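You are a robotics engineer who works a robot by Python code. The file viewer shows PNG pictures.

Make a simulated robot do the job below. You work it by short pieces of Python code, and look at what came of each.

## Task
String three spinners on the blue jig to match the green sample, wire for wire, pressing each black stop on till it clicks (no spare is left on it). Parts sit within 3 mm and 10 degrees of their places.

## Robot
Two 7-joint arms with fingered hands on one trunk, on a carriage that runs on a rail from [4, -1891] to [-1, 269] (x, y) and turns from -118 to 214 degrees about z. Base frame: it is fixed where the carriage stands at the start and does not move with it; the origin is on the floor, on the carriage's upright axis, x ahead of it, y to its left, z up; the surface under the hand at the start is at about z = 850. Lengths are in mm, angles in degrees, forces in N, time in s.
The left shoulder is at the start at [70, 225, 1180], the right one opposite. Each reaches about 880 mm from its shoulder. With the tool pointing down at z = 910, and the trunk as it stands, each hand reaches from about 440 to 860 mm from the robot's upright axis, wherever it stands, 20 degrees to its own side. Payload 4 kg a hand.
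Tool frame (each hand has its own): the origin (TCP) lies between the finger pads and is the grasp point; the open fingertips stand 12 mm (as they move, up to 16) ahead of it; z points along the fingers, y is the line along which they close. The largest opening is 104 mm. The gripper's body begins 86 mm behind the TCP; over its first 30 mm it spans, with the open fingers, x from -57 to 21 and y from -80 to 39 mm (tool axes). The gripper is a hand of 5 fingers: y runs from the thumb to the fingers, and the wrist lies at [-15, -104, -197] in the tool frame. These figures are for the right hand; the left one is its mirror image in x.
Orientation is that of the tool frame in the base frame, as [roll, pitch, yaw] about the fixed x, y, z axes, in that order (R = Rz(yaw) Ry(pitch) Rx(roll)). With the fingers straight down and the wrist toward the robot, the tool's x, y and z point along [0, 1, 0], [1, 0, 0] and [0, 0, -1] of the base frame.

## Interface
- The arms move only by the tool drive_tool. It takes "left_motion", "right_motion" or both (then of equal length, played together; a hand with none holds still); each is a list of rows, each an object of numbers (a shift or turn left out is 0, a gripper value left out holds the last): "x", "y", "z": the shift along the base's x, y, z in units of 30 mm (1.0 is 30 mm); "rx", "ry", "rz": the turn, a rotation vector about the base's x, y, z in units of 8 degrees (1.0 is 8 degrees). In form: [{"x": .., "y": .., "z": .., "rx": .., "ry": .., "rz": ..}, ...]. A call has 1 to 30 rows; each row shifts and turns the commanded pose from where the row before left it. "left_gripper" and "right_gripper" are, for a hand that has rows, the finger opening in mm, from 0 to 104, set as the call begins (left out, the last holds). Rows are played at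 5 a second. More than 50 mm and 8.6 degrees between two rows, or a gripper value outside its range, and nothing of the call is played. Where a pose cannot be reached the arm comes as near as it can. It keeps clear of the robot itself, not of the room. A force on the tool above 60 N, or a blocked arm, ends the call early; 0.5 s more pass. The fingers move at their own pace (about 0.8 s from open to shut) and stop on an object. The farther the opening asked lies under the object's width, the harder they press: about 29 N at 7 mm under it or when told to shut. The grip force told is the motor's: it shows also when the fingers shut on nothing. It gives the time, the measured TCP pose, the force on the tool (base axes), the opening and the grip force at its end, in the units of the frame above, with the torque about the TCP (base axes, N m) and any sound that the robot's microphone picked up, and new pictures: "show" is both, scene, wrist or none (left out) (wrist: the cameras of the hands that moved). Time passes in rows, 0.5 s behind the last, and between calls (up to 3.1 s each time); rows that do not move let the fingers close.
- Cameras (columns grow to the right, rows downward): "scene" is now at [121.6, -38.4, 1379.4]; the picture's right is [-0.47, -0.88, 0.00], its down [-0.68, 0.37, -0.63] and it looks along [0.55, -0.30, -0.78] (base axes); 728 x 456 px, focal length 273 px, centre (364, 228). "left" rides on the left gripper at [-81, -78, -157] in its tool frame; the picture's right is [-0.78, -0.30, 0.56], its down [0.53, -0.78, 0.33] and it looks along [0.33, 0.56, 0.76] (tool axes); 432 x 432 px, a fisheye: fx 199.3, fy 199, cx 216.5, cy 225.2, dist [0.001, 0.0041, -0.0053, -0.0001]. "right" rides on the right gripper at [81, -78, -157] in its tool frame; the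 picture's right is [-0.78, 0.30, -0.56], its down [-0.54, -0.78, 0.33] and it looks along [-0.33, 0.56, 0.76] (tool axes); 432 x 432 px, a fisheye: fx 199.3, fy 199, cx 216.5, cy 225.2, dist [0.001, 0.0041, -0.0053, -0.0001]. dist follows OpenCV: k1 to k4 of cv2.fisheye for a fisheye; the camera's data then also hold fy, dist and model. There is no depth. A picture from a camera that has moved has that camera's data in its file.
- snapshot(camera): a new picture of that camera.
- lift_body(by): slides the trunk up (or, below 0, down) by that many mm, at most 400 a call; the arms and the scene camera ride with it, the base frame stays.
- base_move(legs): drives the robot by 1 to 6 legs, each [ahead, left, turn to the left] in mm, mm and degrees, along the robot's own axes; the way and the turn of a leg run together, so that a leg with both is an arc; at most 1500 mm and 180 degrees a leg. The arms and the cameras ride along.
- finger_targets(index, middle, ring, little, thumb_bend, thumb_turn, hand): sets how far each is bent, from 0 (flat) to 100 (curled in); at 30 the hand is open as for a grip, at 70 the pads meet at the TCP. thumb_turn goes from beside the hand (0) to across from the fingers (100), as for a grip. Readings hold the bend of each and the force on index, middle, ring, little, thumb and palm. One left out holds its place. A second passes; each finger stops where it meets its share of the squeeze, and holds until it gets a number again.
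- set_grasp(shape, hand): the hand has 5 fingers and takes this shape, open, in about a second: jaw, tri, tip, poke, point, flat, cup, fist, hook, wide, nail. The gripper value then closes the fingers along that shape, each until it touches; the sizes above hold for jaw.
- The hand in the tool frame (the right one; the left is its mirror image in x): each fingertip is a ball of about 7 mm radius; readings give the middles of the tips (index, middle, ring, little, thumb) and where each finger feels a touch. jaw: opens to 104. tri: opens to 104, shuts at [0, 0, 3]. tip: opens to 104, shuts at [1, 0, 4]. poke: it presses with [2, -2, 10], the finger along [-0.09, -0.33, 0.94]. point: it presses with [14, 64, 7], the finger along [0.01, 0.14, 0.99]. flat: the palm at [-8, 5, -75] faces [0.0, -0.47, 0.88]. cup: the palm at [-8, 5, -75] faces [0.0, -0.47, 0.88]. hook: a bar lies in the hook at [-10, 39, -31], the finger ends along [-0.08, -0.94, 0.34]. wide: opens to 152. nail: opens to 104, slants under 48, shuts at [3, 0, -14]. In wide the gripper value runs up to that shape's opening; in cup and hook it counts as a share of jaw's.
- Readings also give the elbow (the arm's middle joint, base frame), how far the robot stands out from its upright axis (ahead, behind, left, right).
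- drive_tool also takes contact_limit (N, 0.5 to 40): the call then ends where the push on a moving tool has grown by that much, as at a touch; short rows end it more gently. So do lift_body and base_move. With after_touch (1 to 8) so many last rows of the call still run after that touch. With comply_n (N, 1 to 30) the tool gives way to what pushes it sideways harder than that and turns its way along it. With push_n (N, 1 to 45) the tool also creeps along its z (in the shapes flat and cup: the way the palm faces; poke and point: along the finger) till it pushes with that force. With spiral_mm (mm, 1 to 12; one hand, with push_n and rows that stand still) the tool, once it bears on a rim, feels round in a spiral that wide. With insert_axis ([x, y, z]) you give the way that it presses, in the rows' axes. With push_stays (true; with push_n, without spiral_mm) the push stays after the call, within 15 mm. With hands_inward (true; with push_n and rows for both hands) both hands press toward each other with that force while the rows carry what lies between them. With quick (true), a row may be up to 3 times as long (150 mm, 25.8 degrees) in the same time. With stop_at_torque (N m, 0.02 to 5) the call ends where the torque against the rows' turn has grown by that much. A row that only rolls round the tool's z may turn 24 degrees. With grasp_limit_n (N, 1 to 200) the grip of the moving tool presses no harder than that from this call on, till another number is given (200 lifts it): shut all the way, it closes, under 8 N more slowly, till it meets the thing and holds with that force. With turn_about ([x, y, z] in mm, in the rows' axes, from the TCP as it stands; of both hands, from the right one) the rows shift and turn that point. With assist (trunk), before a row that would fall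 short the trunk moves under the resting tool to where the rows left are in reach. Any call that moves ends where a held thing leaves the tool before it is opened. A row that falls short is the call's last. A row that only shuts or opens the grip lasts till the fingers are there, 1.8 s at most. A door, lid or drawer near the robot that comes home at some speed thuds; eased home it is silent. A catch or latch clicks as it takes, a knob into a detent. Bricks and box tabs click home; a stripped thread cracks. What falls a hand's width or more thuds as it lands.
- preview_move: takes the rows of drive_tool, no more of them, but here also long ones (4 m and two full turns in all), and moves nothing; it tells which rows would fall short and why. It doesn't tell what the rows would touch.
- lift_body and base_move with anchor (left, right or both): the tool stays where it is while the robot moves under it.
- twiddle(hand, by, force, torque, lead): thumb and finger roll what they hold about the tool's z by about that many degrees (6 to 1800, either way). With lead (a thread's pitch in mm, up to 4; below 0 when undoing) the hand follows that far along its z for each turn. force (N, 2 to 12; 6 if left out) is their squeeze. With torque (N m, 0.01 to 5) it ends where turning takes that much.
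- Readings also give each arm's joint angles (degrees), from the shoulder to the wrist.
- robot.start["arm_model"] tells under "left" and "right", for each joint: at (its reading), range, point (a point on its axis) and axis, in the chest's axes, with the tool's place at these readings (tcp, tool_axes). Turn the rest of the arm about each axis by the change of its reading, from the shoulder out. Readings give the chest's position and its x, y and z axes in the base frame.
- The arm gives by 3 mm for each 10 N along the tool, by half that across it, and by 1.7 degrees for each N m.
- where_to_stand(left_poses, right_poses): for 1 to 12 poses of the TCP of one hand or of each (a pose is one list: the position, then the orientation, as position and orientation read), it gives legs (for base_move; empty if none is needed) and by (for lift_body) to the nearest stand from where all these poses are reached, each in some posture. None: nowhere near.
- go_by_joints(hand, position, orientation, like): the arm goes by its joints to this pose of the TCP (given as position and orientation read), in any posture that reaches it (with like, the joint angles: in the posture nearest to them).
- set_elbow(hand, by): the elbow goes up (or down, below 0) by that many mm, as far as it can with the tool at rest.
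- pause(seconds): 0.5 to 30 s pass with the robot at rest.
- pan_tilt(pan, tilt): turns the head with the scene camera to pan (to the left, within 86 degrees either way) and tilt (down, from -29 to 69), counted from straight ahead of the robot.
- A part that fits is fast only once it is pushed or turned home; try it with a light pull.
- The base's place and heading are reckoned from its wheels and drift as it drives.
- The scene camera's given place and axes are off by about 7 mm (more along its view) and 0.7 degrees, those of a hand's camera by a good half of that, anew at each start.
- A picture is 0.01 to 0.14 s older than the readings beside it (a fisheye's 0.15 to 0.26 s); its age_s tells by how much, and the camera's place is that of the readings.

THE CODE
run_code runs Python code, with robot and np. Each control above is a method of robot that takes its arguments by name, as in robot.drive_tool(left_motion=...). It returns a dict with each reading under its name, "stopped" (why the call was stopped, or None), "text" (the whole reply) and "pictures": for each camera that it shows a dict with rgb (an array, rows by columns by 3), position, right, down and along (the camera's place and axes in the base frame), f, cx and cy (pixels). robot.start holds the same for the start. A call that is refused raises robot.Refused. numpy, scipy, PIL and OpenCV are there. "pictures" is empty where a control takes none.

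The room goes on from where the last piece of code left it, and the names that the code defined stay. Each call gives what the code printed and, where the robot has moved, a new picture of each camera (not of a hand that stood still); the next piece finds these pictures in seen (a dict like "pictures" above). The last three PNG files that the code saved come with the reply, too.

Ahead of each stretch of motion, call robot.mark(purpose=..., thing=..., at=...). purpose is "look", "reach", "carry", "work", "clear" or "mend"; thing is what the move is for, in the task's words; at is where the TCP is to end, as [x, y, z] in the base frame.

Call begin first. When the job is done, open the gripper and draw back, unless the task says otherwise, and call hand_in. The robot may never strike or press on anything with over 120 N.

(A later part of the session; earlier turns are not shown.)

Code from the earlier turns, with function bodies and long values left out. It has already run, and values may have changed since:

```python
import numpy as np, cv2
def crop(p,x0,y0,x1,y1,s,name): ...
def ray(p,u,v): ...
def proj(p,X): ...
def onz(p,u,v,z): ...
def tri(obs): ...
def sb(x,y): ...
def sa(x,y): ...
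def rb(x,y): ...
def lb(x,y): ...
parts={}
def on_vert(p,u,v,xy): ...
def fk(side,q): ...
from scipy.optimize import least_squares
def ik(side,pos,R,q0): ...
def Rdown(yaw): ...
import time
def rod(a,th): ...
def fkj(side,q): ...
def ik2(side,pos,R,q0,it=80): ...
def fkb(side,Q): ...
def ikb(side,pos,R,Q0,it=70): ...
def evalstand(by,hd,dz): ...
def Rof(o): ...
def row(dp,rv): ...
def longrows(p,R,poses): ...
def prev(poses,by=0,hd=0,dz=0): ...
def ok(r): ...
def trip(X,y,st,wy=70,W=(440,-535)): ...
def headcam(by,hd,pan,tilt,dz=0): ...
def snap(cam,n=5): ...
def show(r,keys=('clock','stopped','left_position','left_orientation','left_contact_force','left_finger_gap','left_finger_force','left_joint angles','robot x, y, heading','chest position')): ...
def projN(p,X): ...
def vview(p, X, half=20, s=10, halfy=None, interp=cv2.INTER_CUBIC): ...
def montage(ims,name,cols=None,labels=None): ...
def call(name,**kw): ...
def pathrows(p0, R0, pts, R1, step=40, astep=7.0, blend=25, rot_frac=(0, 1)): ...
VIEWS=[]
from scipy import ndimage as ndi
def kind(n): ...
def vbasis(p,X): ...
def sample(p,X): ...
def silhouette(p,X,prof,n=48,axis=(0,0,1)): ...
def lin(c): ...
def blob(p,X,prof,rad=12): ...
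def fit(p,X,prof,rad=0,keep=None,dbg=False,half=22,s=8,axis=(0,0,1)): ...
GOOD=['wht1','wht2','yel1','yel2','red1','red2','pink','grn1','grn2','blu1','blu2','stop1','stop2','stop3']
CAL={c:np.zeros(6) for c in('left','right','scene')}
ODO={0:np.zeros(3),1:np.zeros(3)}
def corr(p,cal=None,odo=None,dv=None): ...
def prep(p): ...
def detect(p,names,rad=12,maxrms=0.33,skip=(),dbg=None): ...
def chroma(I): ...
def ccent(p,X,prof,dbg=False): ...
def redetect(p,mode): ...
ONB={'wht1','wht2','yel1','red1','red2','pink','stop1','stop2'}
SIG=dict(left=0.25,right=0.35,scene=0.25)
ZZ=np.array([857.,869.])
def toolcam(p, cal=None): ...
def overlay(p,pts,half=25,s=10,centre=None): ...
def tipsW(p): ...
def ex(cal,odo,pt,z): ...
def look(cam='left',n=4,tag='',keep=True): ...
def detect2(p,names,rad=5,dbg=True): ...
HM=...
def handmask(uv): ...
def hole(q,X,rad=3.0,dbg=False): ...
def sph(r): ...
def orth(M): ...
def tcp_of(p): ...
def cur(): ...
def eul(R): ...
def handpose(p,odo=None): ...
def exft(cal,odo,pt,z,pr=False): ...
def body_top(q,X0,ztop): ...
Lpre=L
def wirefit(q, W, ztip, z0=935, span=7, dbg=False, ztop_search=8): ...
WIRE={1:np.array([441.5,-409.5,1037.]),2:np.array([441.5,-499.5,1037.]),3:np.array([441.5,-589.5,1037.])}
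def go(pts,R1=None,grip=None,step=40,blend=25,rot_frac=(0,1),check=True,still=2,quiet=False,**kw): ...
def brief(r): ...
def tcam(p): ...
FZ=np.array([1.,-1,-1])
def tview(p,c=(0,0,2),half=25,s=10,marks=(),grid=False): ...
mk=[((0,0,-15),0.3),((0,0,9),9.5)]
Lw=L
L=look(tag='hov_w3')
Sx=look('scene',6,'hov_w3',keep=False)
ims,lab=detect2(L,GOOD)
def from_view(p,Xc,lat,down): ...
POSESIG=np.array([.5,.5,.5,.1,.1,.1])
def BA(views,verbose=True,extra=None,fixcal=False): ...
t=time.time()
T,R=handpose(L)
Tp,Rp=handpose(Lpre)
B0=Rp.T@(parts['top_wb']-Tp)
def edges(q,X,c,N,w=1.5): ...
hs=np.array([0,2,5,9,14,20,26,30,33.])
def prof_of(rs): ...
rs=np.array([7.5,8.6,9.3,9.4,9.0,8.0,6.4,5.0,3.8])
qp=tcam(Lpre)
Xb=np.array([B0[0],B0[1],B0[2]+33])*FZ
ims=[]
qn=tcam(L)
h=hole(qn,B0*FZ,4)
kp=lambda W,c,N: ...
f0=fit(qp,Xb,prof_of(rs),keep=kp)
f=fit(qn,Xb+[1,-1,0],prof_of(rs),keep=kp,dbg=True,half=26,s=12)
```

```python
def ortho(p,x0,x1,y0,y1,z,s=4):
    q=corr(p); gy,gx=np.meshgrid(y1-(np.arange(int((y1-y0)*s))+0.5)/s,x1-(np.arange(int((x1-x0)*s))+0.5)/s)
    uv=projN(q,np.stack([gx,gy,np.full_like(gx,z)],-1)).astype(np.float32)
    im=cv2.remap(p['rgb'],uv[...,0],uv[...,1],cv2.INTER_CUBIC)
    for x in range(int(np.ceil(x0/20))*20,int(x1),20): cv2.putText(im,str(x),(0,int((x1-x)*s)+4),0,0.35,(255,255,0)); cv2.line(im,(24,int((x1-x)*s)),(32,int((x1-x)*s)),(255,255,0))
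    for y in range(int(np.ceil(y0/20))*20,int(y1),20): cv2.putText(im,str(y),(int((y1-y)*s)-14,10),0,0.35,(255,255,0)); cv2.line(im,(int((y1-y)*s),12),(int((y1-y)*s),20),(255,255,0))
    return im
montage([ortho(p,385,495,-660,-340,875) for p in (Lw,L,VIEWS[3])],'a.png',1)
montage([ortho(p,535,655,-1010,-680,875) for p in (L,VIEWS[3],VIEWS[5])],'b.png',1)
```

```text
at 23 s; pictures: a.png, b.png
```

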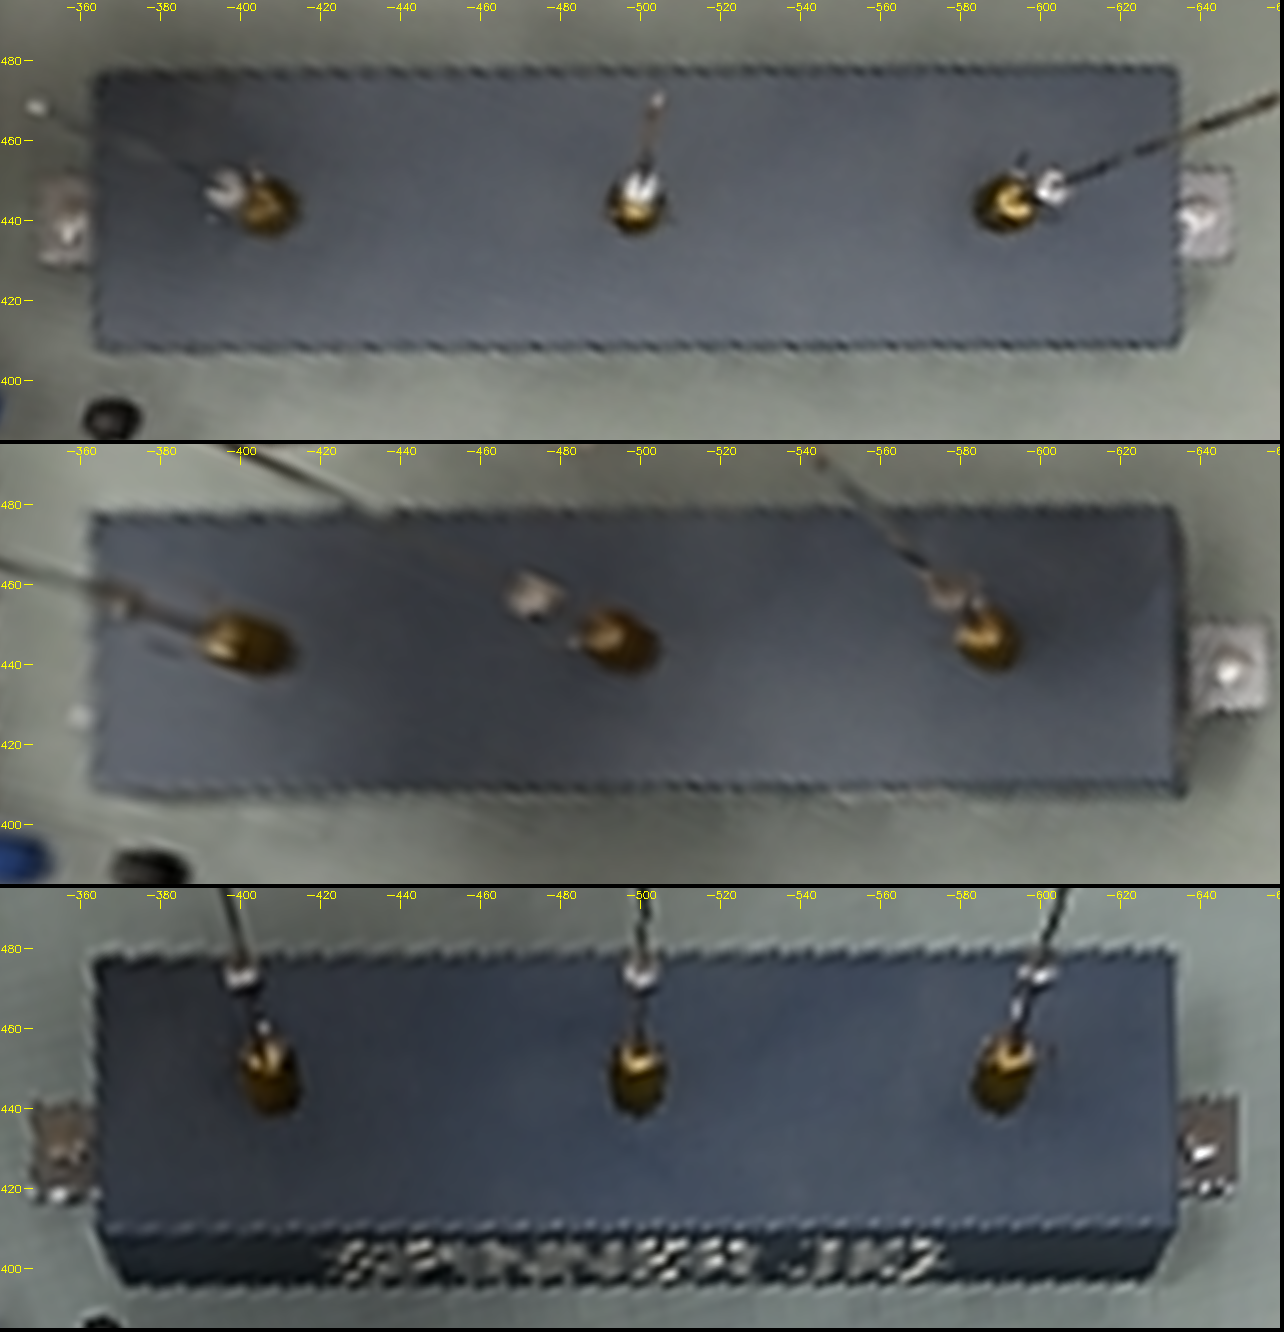

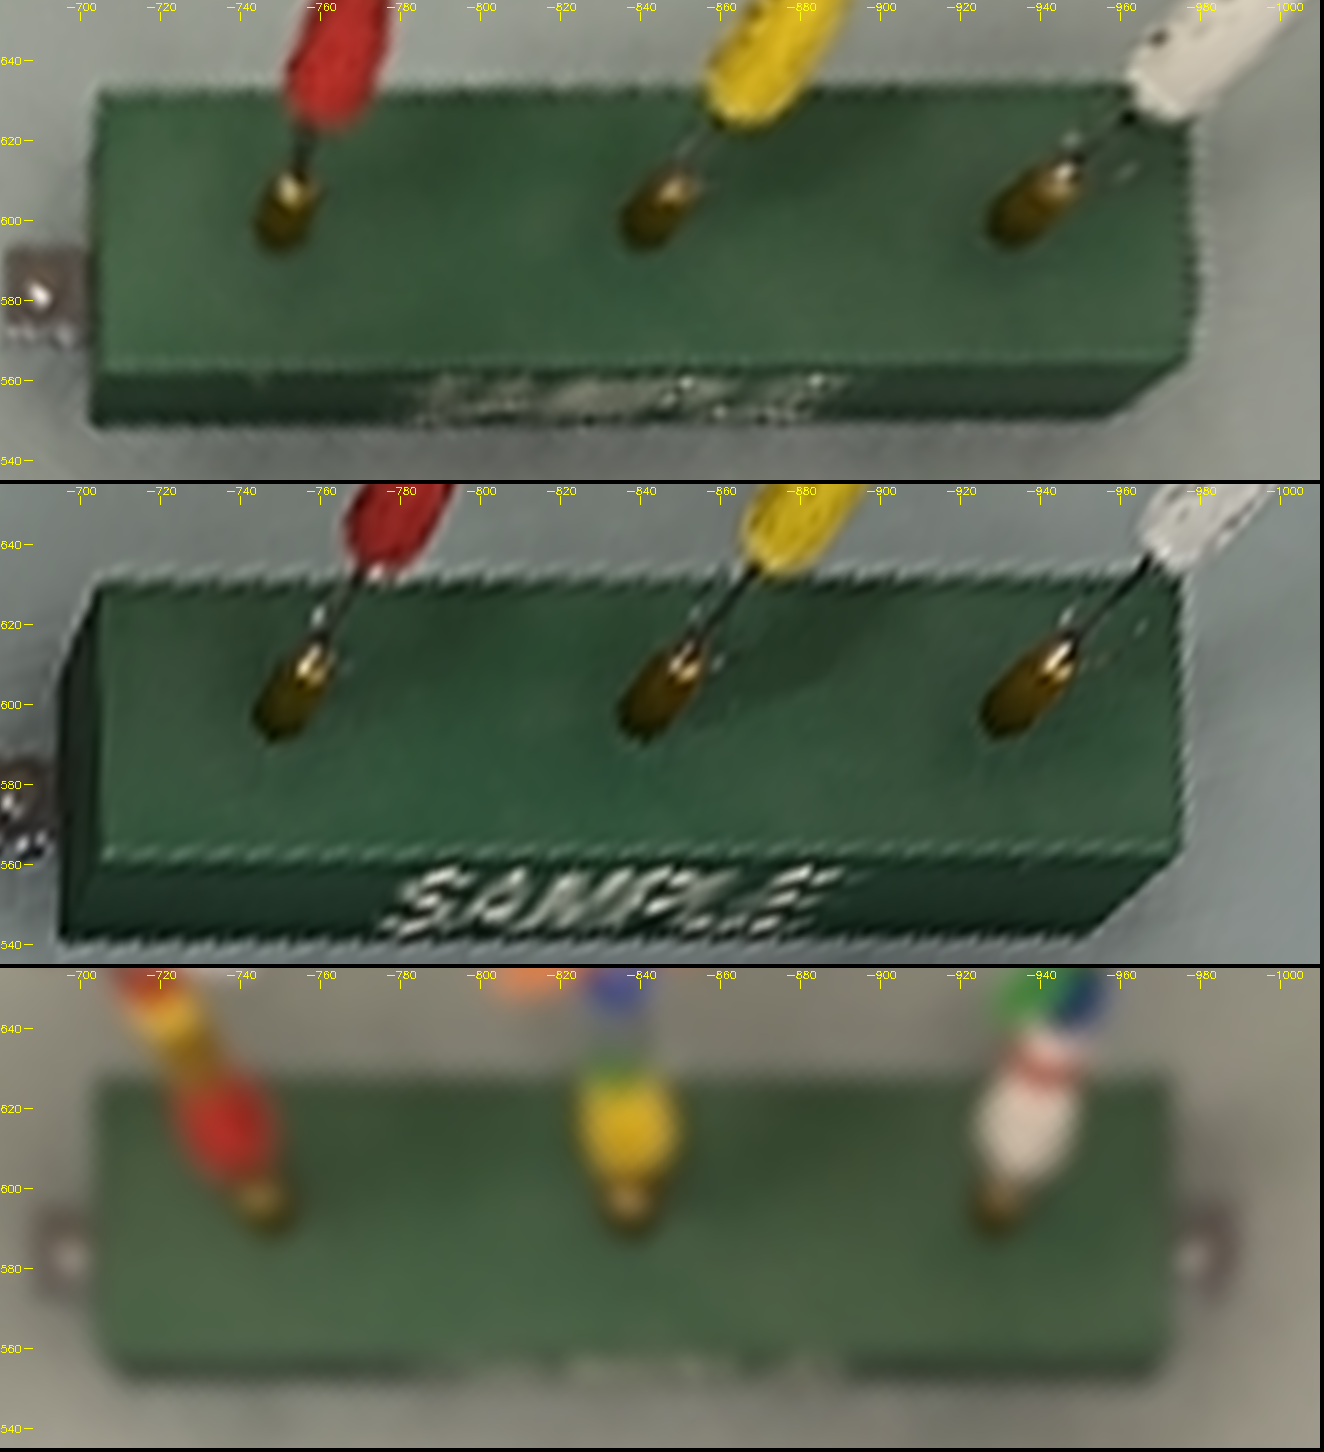

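```python
print([onz(corr(VIEWS[3]),u,v,862.2) for u,v in ((236,195),(351,218),(314,302),(175,263))])
BOX=[((408,-634,850),(478,-363,875)),((562,-975,850),(632,-705,874.5)),((359,-313,850),(606,38,862.2)),((292,-1070,820),(890,140,850))]
def raysN(q):
    H,W=q['rgb'].shape[:2]; u,v=np.meshgrid(np.arange(W),np.arange(H)); x=(u-q['cx'])/q['f']; y=(v-q['cy'])/q['fy']
    td=np.hypot(x,y); t=td.copy(); k=q['dist']
    for _ in range(12): t=td/(1+k[0]*t**2+k[1]*t**4+k[2]*t**6+k[3]*t**8)
    s=np.sin(t)/np.maximum(td,1e-9); return (x*s)[...,None]*q['right']+(y*s)[...,None]*q['down']+np.cos(t)[...,None]*q['along']
def hp(p):
    if 'hp' not in p:
        Y=np.log(p['rgbf']@np.array([0.299,0.587,0.114])+20); h=ndi.gaussian_filter(Y,0.9)-ndi.gaussian_filter(Y,2.5); p['hp']=h; p['hps']=ndi.spline_filter(h,3)
    return p['hp']
HMASK=np.zeros((432,432),np.uint8); cv2.fillPoly(HMASK,[HM.astype(np.int32)],1); HMASK=cv2.dilate(HMASK,np.ones((19,19),np.uint8))
_u,_v=np.meshgrid(np.arange(432),np.arange(432)); HMASK[np.hypot(_u-216,_v-222)>200]=1; HMASK[(_u>424)|(_u<8)|(_v>424)]=1
def refpts(p):
    q=corr(p); D=raysN(q); o=q['position']; dep=np.full(D.shape[:2],np.inf)
    for lo,hi in BOX:
        with np.errstate(divide='ignore',invalid='ignore'): t1=(np.array(lo)-o)/D; t2=(np.array(hi)-o)/D
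        tn=np.minimum(t1,t2).max(-1); tf=np.maximum(t1,t2).min(-1); hit=(tn<tf)&(tn>0); dep=np.where(hit,np.minimum(dep,tn),dep)
    ok_=ndi.binary_erosion(np.isfinite(dep),iterations=5)&(HMASK==0)
    dm=ndi.minimum_filter(dep,7); dep=np.where(dep-dm>12,dm+3,dep)
    m=np.zeros((432,432),np.uint8)
    obj=[(X,26 if kind(n)=='prop' else 20 if kind(n)=='body' else 13) for n,X in parts.items() if not n.startswith(('scr','post','tip','top'))]
    for xy in [WIRE[w][:2] for w in WIRE]+[(597,-750),(597,-840),(597,-930)]:
        obj+=[(np.array([*xy,z]),9 if xy[0]<500 else 14) for z in range(880,1050,6)]
    for X,rad in obj:
        uv=proj(q,X); cv2.circle(m,(int(uv[0]),int(uv[1])),int(rad*199/np.linalg.norm(X-o)*1.15+4),1,-1)
    h=hp(p); g=np.hypot(*np.gradient(h)); sel=ok_&(m==0)&(g>0.008)
    return o+D[sel]*dep[sel][:,None],h[sel],sel
def align(ref,p,store=True,pr=True):
    if 'ref' not in ref or ref.get('ref_key')!=(CAL['left'].tobytes(),ref['dv'].tobytes()): ref['ref']=refpts(ref); ref['ref_key']=(CAL['left'].tobytes(),ref['dv'].tobytes())
    X,h0,sel=ref['ref']; hp(p); pl={k:p[k] for k in('position','right','down','along','f','cx','cy','fy','dist','model','cam','stand','r')}
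    dv=np.array(p['dv'],float); uv=projN(corr(pl,dv=dv),X); iu=np.clip(uv.round().astype(int),0,431); good=HMASK[iu[:,1],iu[:,0]]==0; X=X[good]; h0=h0[good]
    def res(dv):
        uv=projN(corr(pl,dv=dv),X); return ndi.map_coordinates(p['hps'],[uv[:,1],uv[:,0]],order=3,prefilter=False,mode='nearest')
    for it in range(14):
        h1=res(dv); k=(h1@h0)/(h0@h0) if it>3 else 1; e=h1-k*h0; J=np.stack([(res(dv+np.eye(6)[i]*s)-h1)/s for i,s in enumerate([.1,.1,.1,.02,.02,.02])],1)
        sg=max(1.48*np.median(np.abs(e)),0.003); w=1/(1+(e/(2*sg))**2)/sg**2/12
        Hs=(J*w[:,None]).T@J+np.diag(1/(2*POSESIG)**2); st=-np.linalg.solve(Hs,(J*w[:,None]).T@e+dv/(2*POSESIG)**2); dv=dv+st
        if np.abs(st[:3]).max()<0.01 and it>4: break
    cc=np.corrcoef(res(dv),h0)[0,1]
    if pr:
        with np.printoptions(precision=2): print('align',len(X),'cc %.2f'%cc,dv,'sd',np.sqrt(np.diag(np.linalg.inv(Hs))))
    if store: p['dv']=dv
    return dv
print(L['dv']); align(Lw,L,store=False); print(Lw['dv']); align(L,Lw,store=False)
print(VIEWS[6]['dv']); align(Lw,VIEWS[6],store=False); print(VIEWS[12]['dv']); align(VIEWS[11],VIEWS[12],store=False)
im=L['rgb'].copy(); im[L['ref'][2]]=(255,0,255); crop(im,0,0,432,432,2,'a.png')
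```

```text
[array([599.8,  29.1, 862.2]), array([ 606.2, -315.9,  862.2]), array([ 356. , -317.2,  862.2]), array([355.6,  27.6, 862.2])]
[-0.5  0.  -0.1  0.   0.   0. ]
code42:21: RuntimeWarning: invalid value encountered in subtract
  dm=ndi.minimum_filter(dep,7); dep=np.where(dep-dm>12,dm+3,dep)
align 4036 cc 0.65 [ 0.54  0.84 -0.79 -0.02  0.32 -0.  ] sd [0.48 0.44 0.4  0.09 0.13 0.05]
[ 0.5 -0.8  0.  -0.1 -0.  -0. ]
align 4007 cc 0.62 [ 1.76 -1.33  1.28 -0.05  0.28  0.02] sd [0.5  0.54 0.36 0.1  0.12 0.04]
[-0.2  1.2 -0.2  0.1 -0.1  0.1]
align 1855 cc 0.51 [ 0.64  1.05 -0.54  0.27  0.16 -0.05] sd [0.6  0.58 0.65 0.14 0.14 0.06]
[-0.6 -0.1 -0.3 -0.  -0.1  0.1]
align 3686 cc 0.96 [-0.72 -0.21 -0.7  -0.19  0.01  0.08] sd [0.08 0.06 0.25 0.07 0.05 0.02]
at 23 s; pictures: a.png
```

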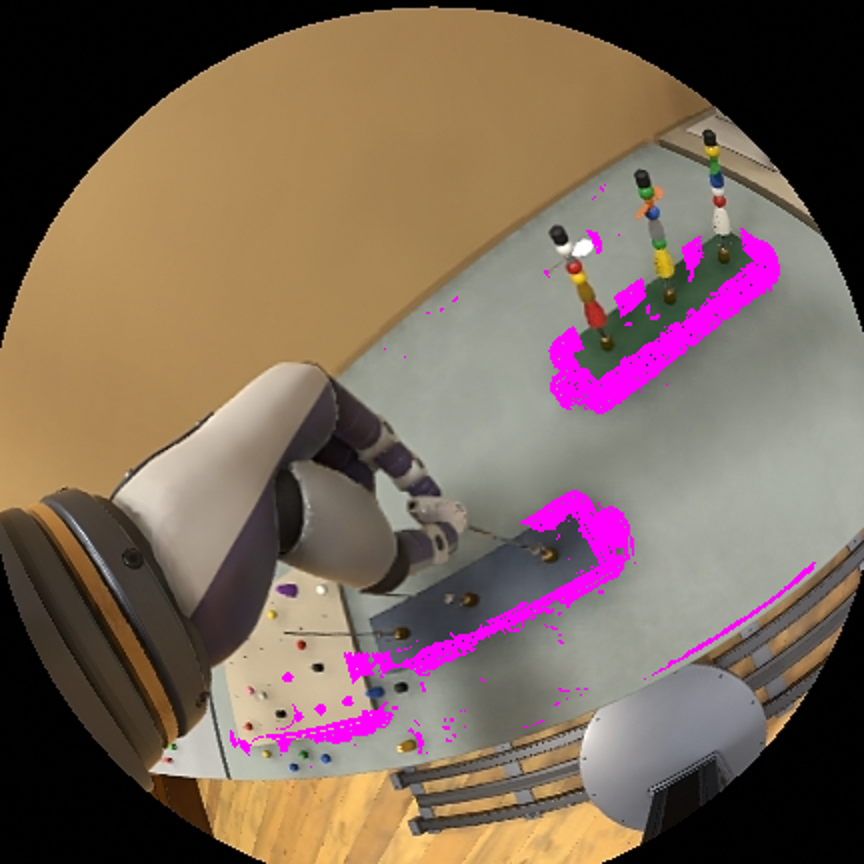

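```python
BOX=[((408,-634,850),(478,-363,875)),((562,-975,850),(632,-705,874.5)),((356,-316,850),(604,28,862.2)),((288,-1075,820),(895,140,850)),((288,160,820),(895,1500,850)),((288,-2000,820),(895,-1095,850)),((895,-4000,0),(1000,4000,3000)),((-3000,-4000,-50),(3000,4000,20))]
GONE={'body_wht'}
def refpts(p):
    q=corr(p); D=raysN(q); o=q['position']; dep=np.full(D.shape[:2],9000.)
    for lo,hi in BOX:
        with np.errstate(divide='ignore',invalid='ignore'): t1=(np.array(lo)-o)/D; t2=(np.array(hi)-o)/D
        tn=np.minimum(t1,t2).max(-1); tf=np.maximum(t1,t2).min(-1); hit=(tn<tf)&(tn>0); dep=np.where(hit,np.minimum(dep,tn),dep)
    dm=ndi.minimum_filter(dep,9); dep=np.where(dep-dm>60,dm+8,dep); dm=ndi.minimum_filter(dep,7); dep=np.where(dep-dm>14,dm+3,dep)
    m=np.zeros((432,432),np.uint8); Xw=o+D*dep[...,None]
    # the robot's own base and chain
    m[(Xw[...,2]<100)&(Xw[...,0]<330)&(np.abs(Xw[...,1]-p['r']['chest position'][1])<420)]=1
    dep=dep.astype(np.float32)
    for n,X in parts.items():
        if n.startswith(('scr','post','tip','top')) or n in GONE: continue
        uv=proj(q,X); d=np.linalg.norm(X-o); cv2.circle(dep,(int(uv[0]),int(uv[1])),int((24 if kind(n)=='prop' else 17 if kind(n)=='body' else 9)*199/d+4),float(d),-1)
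    for xy in [(597,-750),(597,-840),(597,-930)]+[WIRE[w][:2] for w in WIRE]:
        for z in range(880,1046,2):
            X=np.array([*xy,z]); uv=proj(q,X); d=np.linalg.norm(X-o)
            if xy[0]>500: cv2.circle(dep,(int(uv[0]),int(uv[1])),int(8*199/d+4),float(d),-1)
            else: cv2.circle(m,(int(uv[0]),int(uv[1])),int(9*199/d+5),1,-1)
    h=hp(p); g=np.hypot(*np.gradient(h)); sel=(HMASK==0)&(m==0)&(g>0.008)&(dep<3000)
    return o+D[sel]*dep[sel][:,None],h[sel],sel
for p in VIEWS: p.pop('ref',None)
align(VIEWS[11],VIEWS[12],store=False)
Lh3=L
T,R=handpose(L); tip=parts['tip3'].copy()
o,d=ray(corr(L),*L['obs']['tip3']); tip=o+d*(1035.3-o[2])/d[2]; print(tip,parts['tip3'])
def rot_align(a,b):
    a=a/np.linalg.norm(a); b=b/np.linalg.norm(b); v=np.cross(a,b); s=np.linalg.norm(v)
    return np.eye(3) if s<1e-9 else rod(v/s,np.arctan2(s,a@b))
def move_feature(p,Bt,Xw,Rn=None,**kw):
    # bring the tool-frame point Bt to the world point Xw, judged from the aligned picture p
    T,R=handpose(p); Rn=R if Rn is None else Rn; Tn=np.array(Xw)-Rn@Bt
    T0,R0=tcp_of(p); od=ODO[p['stand']]; Rz=rod([0,0,1],-np.radians(od[2]))
    print('shift',(Tn-T).round(2).tolist())
    return go([T0+Rz@(Tn-T)],Rz@Rn@R.T@Rz.T@R0,**kw)
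Bt=np.array([-1.1,-1.15,17.4]); ax=np.array([0.7,1.7,-33.])
Rn=rot_align(R@ax,np.array([0,0,1.]))@R; print(eul(Rn))
r=move_feature(L,Bt,tip+[0,0,5],Rn,step=12)
L=look(tag='near_w3',keep=False); align(Lh3,L); T,R=handpose(L); print('tip in tool',R.T@(tip-T),'hole-tip (world)',T+R@Bt-tip)
Sx=look('scene',6,keep=False)
montage([tview(L,c=(0,0,15),half=40,s=10,marks=[(R.T@(tip-T),0.4),(Bt,0.6),(R.T@(tip-[0,0,30]-T),0.4),(R.T@(tip-[0,0,50]-T),0.4)]),overlay(Sx,[(tip,0.4),(T+R@(Bt-[0,0,8]),9.4),(tip-[0,0,30],0.4)],40,10,centre=tip+[0,0,10])],'b.png')
```

```text
align 37428 cc 0.64 [-0.15 -0.07 -1.34 -0.29 -0.05  0.04] sd [0.03 0.04 0.05 0.01 0.   0.  ]
[ 443.1 -589.1 1035.3] [ 443.  -589.2 1035.6]
[177.1  -1.2  88.1]
shift [2.7, 2.3, -20.3]
t 23.9 stop None pos [443.9, -586.8, 1056.1] [177.2, -1.3, 87.9] F [0.4, -0.1, 0.5] [-0.18, 0.34, -0.08] gap 10.0 5.9 touch [[-0.1, 6.9, 4.7], None, None, None, [-0.5, -7.8, 3.6]] q [ 104.    1.  -89.  109. -116.   94.  -82.]
align 17954 cc 0.92 [ 0.27 -0.52  0.57 -0.1   0.    0.14] sd [0.05 0.05 0.04 0.01 0.01 0.01]
tip in tool [-2.3 -2.8 21.4] hole-tip (world) [1.5 1.1 4.1]
at 24 s; pictures: scene, left, b.png
```

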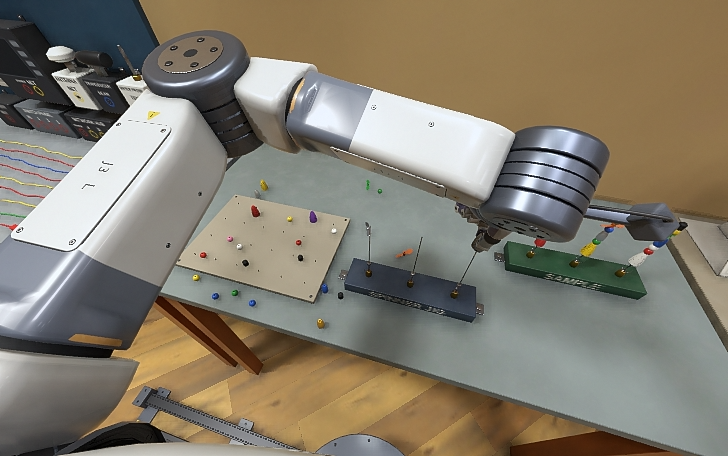

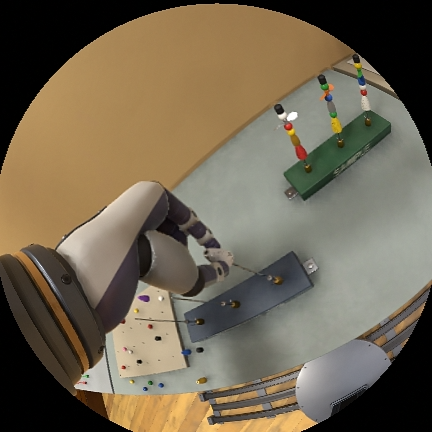

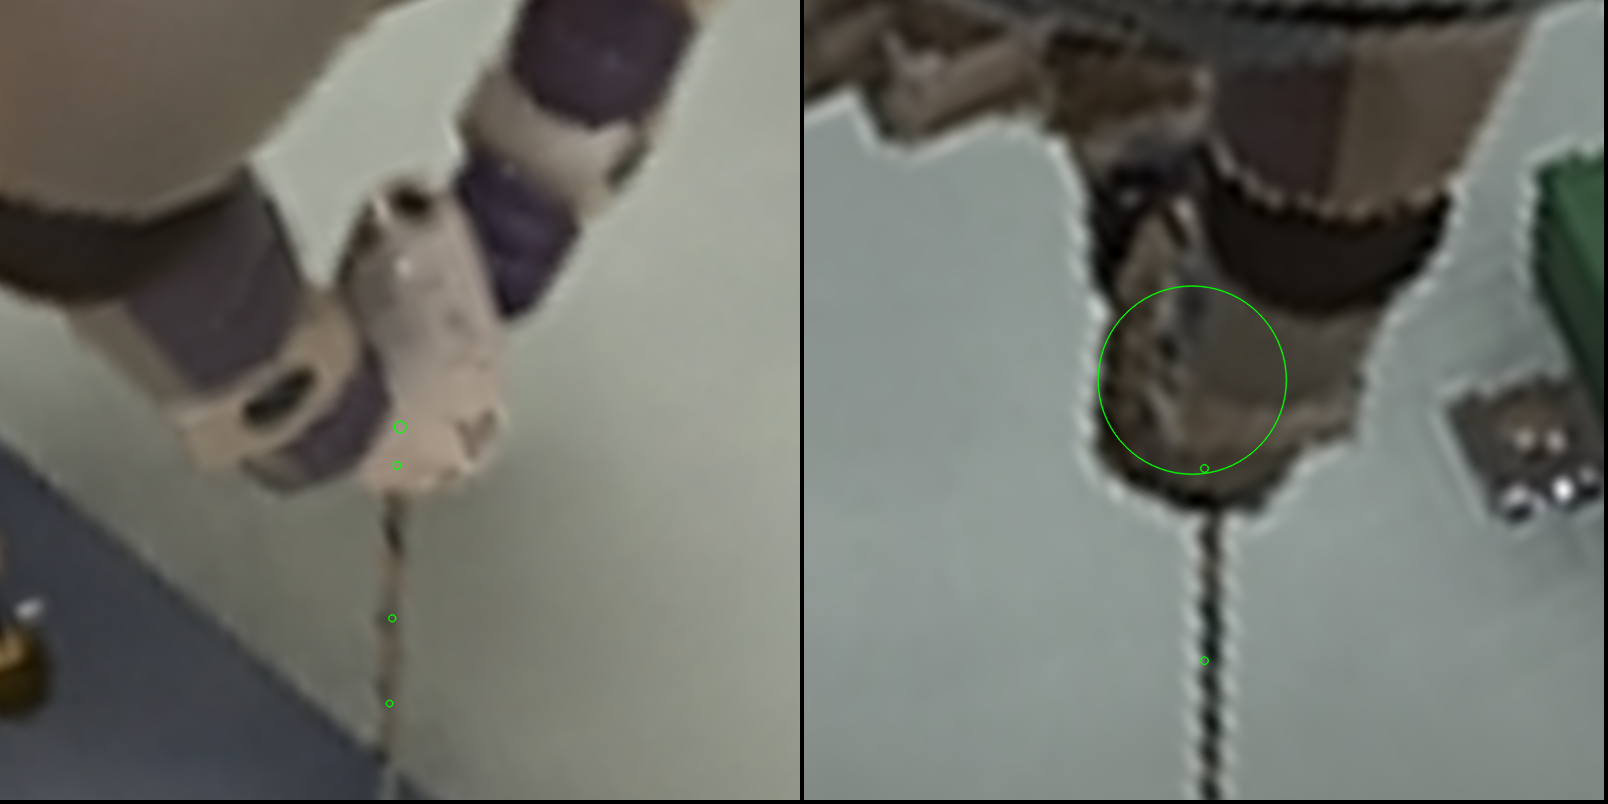

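```python
def wire_lat(p,tip,z_lo=50,z_hi=14):
    q=corr(p); f=wirefit(q,tip[:2],tip[2],z0=tip[2]-z_lo,span=3,ztop_search=z_hi); return f['lat']+f['slope']*(-(z_lo+z_hi)/2),f['r']
def status(ref,Bt,tip,tag='',scene=True,rad=9.4,cz=8):
    global L,Sx
    L=look(tag=tag,keep=False); align(ref,L); T,R=handpose(L); e=T+R@Bt-tip
    print('hole-tip (world)',e.round(2).tolist(),'eul',eul(R))
    ims=[tview(L,c=(0,0,12),half=32,s=10,marks=[(R.T@(tip-T),0.4),(Bt,0.6),(R.T@(tip-[0,0,30]-T),0.4),(R.T@(tip-[0,0,45]-T),0.4)])]
    if scene:
        Sx=look('scene',6,keep=False); ims.append(overlay(Sx,[(tip,0.4),(T+R@(Bt-[0,0,cz]),rad),(tip-[0,0,25],0.4)],32,10,centre=tip+[0,0,5]))
    montage(ims,'b.png'); return e
Bt=Bt+R.T@np.array([0.18,0.18,0]); 
r=move_feature(L,Bt,tip+[0,0,2.5],step=12)
e=status(Lh3,Bt,tip)
```

```text
shift [-1.71, -1.25, -1.61]
t 24.8 stop None pos [443.2, -588.2, 1055.1] [177.2, -1.2, 87.9] F [0.8, 0.2, -0.2] [0.1, -0.14, 0.06] gap 9.8 6.1 touch [[-1.4, 6.6, 5.0], None, None, None, [-0.4, -7.9, 4.0]] q [ 104.    0.  -89.  109. -116.   94.  -82.]
align 18044 cc 0.92 [ 1.2   0.4   1.45 -0.06 -0.11  0.05] sd [0.04 0.05 0.04 0.01 0.01 0.01]
hole-tip (world) [0.99, 0.29, 2.85] eul [177.2  -1.2  88. ]
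at 25 s; pictures: scene, b.png
```

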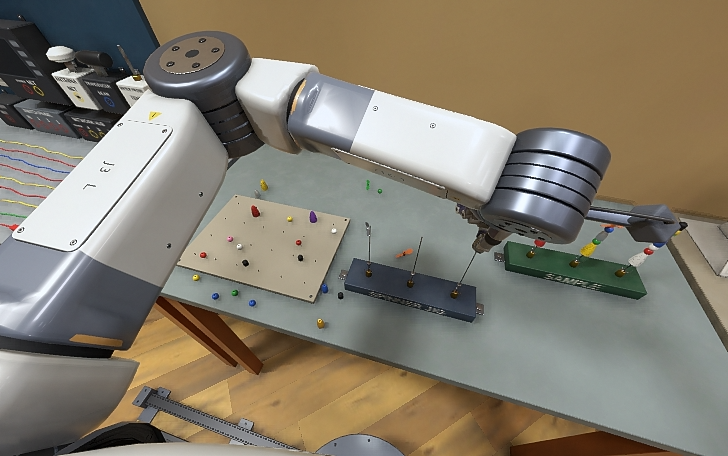

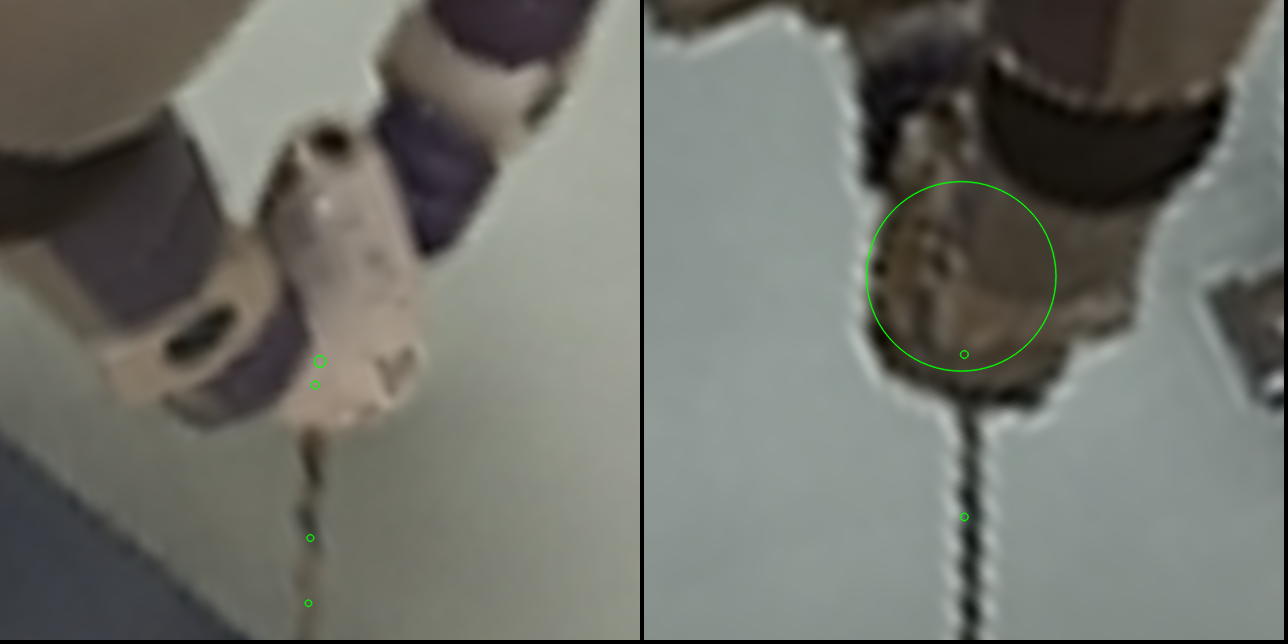

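```python
def rows_mm(lst): return [row(np.array(d,float),np.zeros(3)) for d in lst]
robot.mark(purpose='work',thing='white body onto wire 3',at=[442,-588.5,1008])
r=call('drive_tool',left_motion=rows_mm([(-1.1,-0.45,-0.3),(0,0,-0.7)]+[(0,0,-1)]*7+[(0,0,0)]*2),contact_limit=2); brief(r)
e=status(Lh3,Bt,tip)
```

```text
t 25.9 stop stopped in row 3 (left hand): the force on the tool changed by as much as was asked; the commanded pose now lies on the row's line, as far along as the tool got pos [442.8, -588.0, 1056.0] [177.2, -1.2, 87.9] F [0.4, 0.4, -0.9] None gap 9.0 6.2 touch [[-1.3, 7.2, 4.9], None, None, None, [-1.8, -7.2, 4.4]] q [ 104.    0.  -89.  109. -116.   95.  -82.]
  >> stopped in row 3 (left hand): the force on the tool changed by as much as was asked; the commanded pose now lies on the row's line, as far along as the tool got
align 18030 cc 0.93 [ 1.   -1.05  1.41 -0.13 -0.01  0.08] sd [0.04 0.05 0.04 0.01 0.01 0.01]
hole-tip (world) [-0.73, -0.47, 2.42] eul [177.2  -1.2  88. ]
at 26 s; pictures: scene, b.png
```

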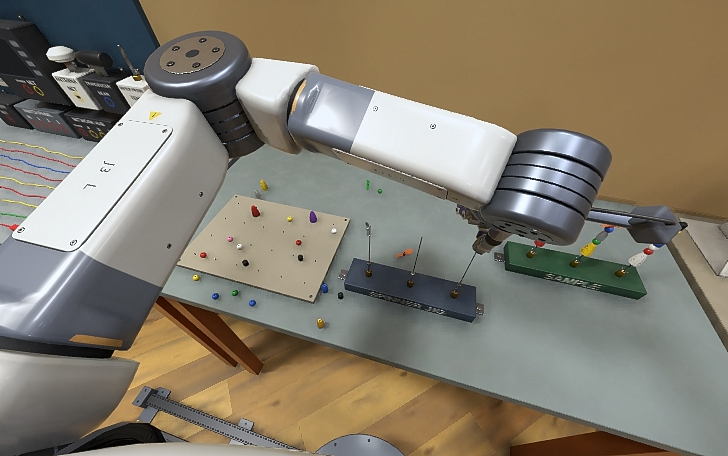

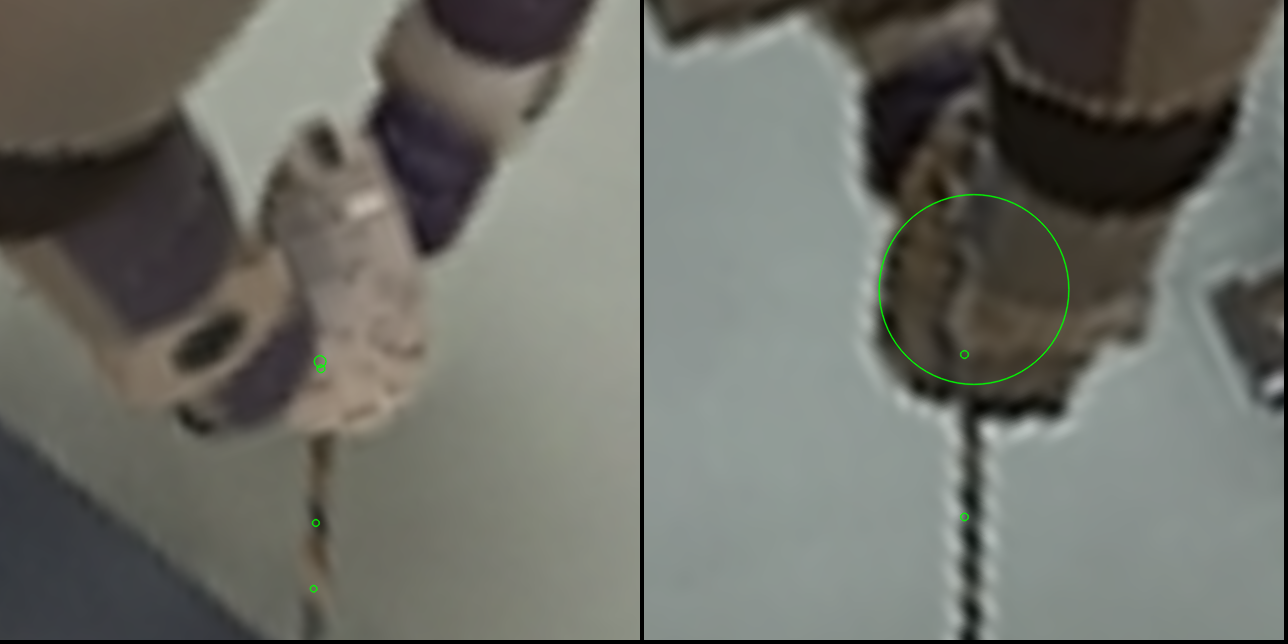

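```python
Lb=L
r=call('pause',seconds=0.6); brief(r); print(r['left_fingertips'],r['left_finger forces'],r['left_ft_torque'])
e=status(Lh3,Bt,tip)
montage([tview(p,c=(0,0,5),half=22,s=12) for p in (Lh3,Lb,L)],'a.png')
```

```text
t 26.5 stop None pos [440.9, -588.1, 1053.2] [177.2, -1.2, 87.9] F [-0.1, -0.3, 0.4] [0.1, 0.11, -0.03] gap 9.5 6.4 touch [[-1.2, 7.0, 4.6], None, None, None, [-1.2, -8.0, 3.8]] q [ 104.    0.  -89.  109. -116.   95.  -81.]
[[-0.6, 10.9, 3.6], [7.3, -1.6, -59.4], [24.6, -3.3, -65.3], [37.1, -6.4, -69.8], [-1.7, -12.8, 3.2]] [5.8, 0.0, 0.0, 0.1, 5.8, 0.0] [-0.05, 0.0, -0.01]
align 18079 cc 0.93 [ 2.26 -1.41  0.59 -0.15 -0.04  0.11] sd [0.04 0.05 0.04 0.01 0.01 0.01]
hole-tip (world) [-0.28, -0.17, 2.38] eul [177.2  -1.2  88. ]
at 27 s; pictures: scene, b.png, a.png
```

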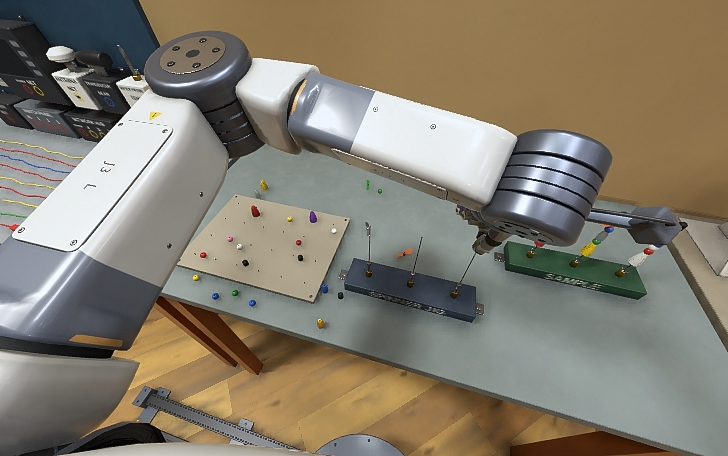

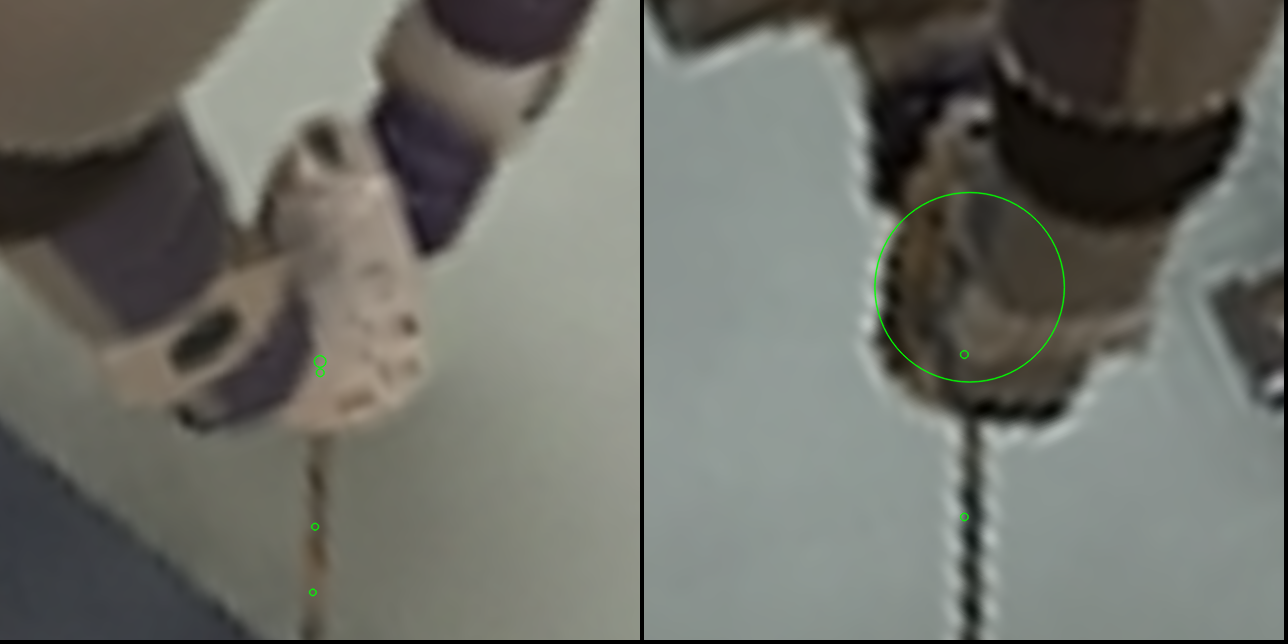

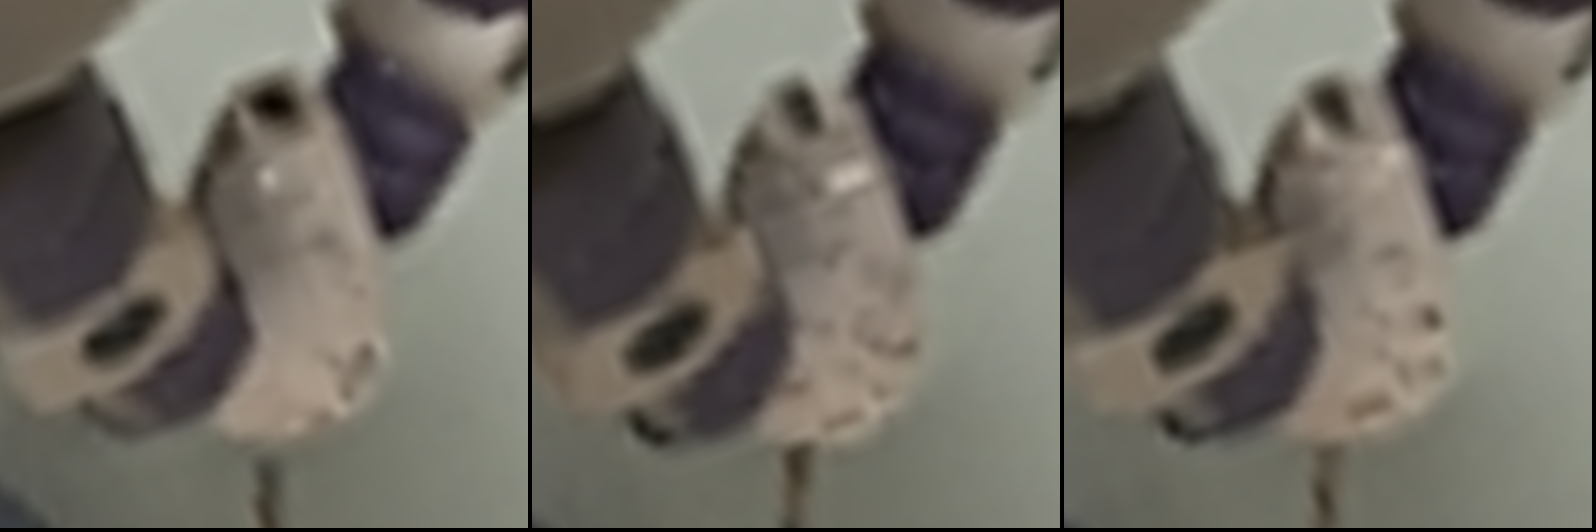

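```python
def tplane(p,c,half=22,res=0.1):
    q=tcam(p); X=np.array(c,float)*FZ; a,r_,d,D=vbasis(q,X); g=np.arange(-half,half,res)+res/2; gx,gy=np.meshgrid(g,g)
    return sample(q,X+gx[...,None]*r_+gy[...,None]*d),g
import matplotlib; matplotlib.use('Agg'); import matplotlib.pyplot as plt
fig,axs=plt.subplots(2,3,figsize=(15,10))
for k,p in enumerate((Lpre,Lh3,L)):
    I,g=tplane(p,(0,0,5)); C=(I[...,0]-I[...,1])/(I.mean(-1)+20)
    axs[0,k].imshow(np.clip((I-50)/150,0,1),extent=(-22,22,22,-22)); axs[1,k].imshow(C,extent=(-22,22,22,-22),vmin=-0.03,vmax=0.16)
    axs[1,k].contour(g,g,C,[0.05],colors='r',linewidths=0.7); axs[0,k].contour(g,g,C,[0.05],colors='r',linewidths=0.5)
    for a in axs[:,k]: a.set_xticks(range(-20,21,2)); a.set_yticks(range(-20,21,2)); a.tick_params(labelsize=6); a.grid(alpha=0.2)
plt.tight_layout(); plt.savefig('a.png',dpi=100); plt.close()
```

```text
Traceback (most recent call last):
  File "code47", line 5, in <module>
    import matplotlib; matplotlib.use('Agg'); import matplotlib.pyplot as plt
    ^^^^^^^^^^^^^^^^^
ModuleNotFoundError: No module named 'matplotlib'
at 27 s; pictures: none, as the robot has not moved
```

```python
def gridim(im,half,res,step=2):
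    im=np.ascontiguousarray(im); n=im.shape[0]
    for v in range(-int(half)//step*step,int(half)+1,step):
        x=int((v+half)/res)
        cv2.line(im,(x,n-6),(x,n),(255,255,0)); cv2.line(im,(0,x),(6,x),(255,255,0))
        if v%(2*step)==0: cv2.putText(im,str(v),(x-8,n-9),0,0.33,(255,255,0)); cv2.putText(im,str(v),(8,x+4),0,0.33,(255,255,0))
    return im
top=[];bot=[]
for k,p in enumerate((Lpre,Lh3,L)):
    I,g=tplane(p,(0,0,5)); C=(I[...,0]-I[...,1])/(I.mean(-1)+20)
    m=(C>0.05).astype(np.uint8); ed=m-cv2.erode(m,np.ones((3,3),np.uint8))
    a=np.clip((I-50)*1.7,0,255).astype(np.uint8); a[ed>0]=(255,0,0); b=cv2.applyColorMap(np.clip((C+0.03)/0.19*255,0,255).astype(np.uint8),cv2.COLORMAP_VIRIDIS)[...,::-1]
    top.append(gridim(a,22,0.1)); bot.append(gridim(b,22,0.1))
    print(p['tag'],[(y,[round(g[j],1) for j in np.nonzero(np.diff(m[int((y+22)*10)]))[0]]) for y in (-10,-6,2,4,6,8,10,12)])
montage(top+bot,'a.png',3)
```

```text
at_wb2 [(-10, [np.float64(-21.6), np.float64(-6.4), np.float64(4.5), np.float64(15.9), np.float64(18.5)]), (-6, [np.float64(-21.2), np.float64(-7.7), np.float64(6.0)]), (2, [np.float64(-19.6), np.float64(-6.8), np.float64(7.7)]), (4, [np.float64(-18.8), np.float64(-7.9), np.float64(7.9)]), (6, [np.float64(-15.7), np.float64(-7.4), np.float64(7.6)]), (8, [np.float64(-13.8), np.float64(-8.0), np.float64(-6.9), np.float64(-6.3), np.float64(6.8)]), (10, [np.float64(-12.6), np.float64(-5.3), np.float64(6.9)]), (12, [np.float64(-11.7), np.float64(-5.6), np.float64(5.4)])]
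hov_w3 [(-10, [np.float64(-11.5), np.float64(-4.2), np.float64(16.6)]), (-6, [np.float64(-9.5), np.float64(-6.2), np.float64(14.0)]), (2, [np.float64(9.4)]), (4, [np.float64(9.6)]), (6, [np.float64(-13.5), np.float64(-11.2), np.float64(9.5)]), (8, [np.float64(-20.5), np.float64(9.3)]), (10, [np.float64(-20.4), np.float64(8.4)]), (12, [np.float64(-18.8), np.float64(7.2)])]
 [(-10, [np.float64(-12.7), np.float64(-4.4), np.float64(15.6)]), (-6, [np.float64(-9.8), np.float64(-5.8), np.float64(13.5)]), (2, [np.float64(9.2)]), (4, [np.float64(-13.0), np.float64(-11.7), np.float64(9.6)]), (6, [np.float64(-12.8), np.float64(-9.5), np.float64(9.4)]), (8, [np.float64(-22.0), np.float64(9.5)]), (10, [np.float64(-20.6), np.float64(8.8)]), (12, [np.float64(-17.6), np.float64(7.6)])]
at 27 s; pictures: a.png
```

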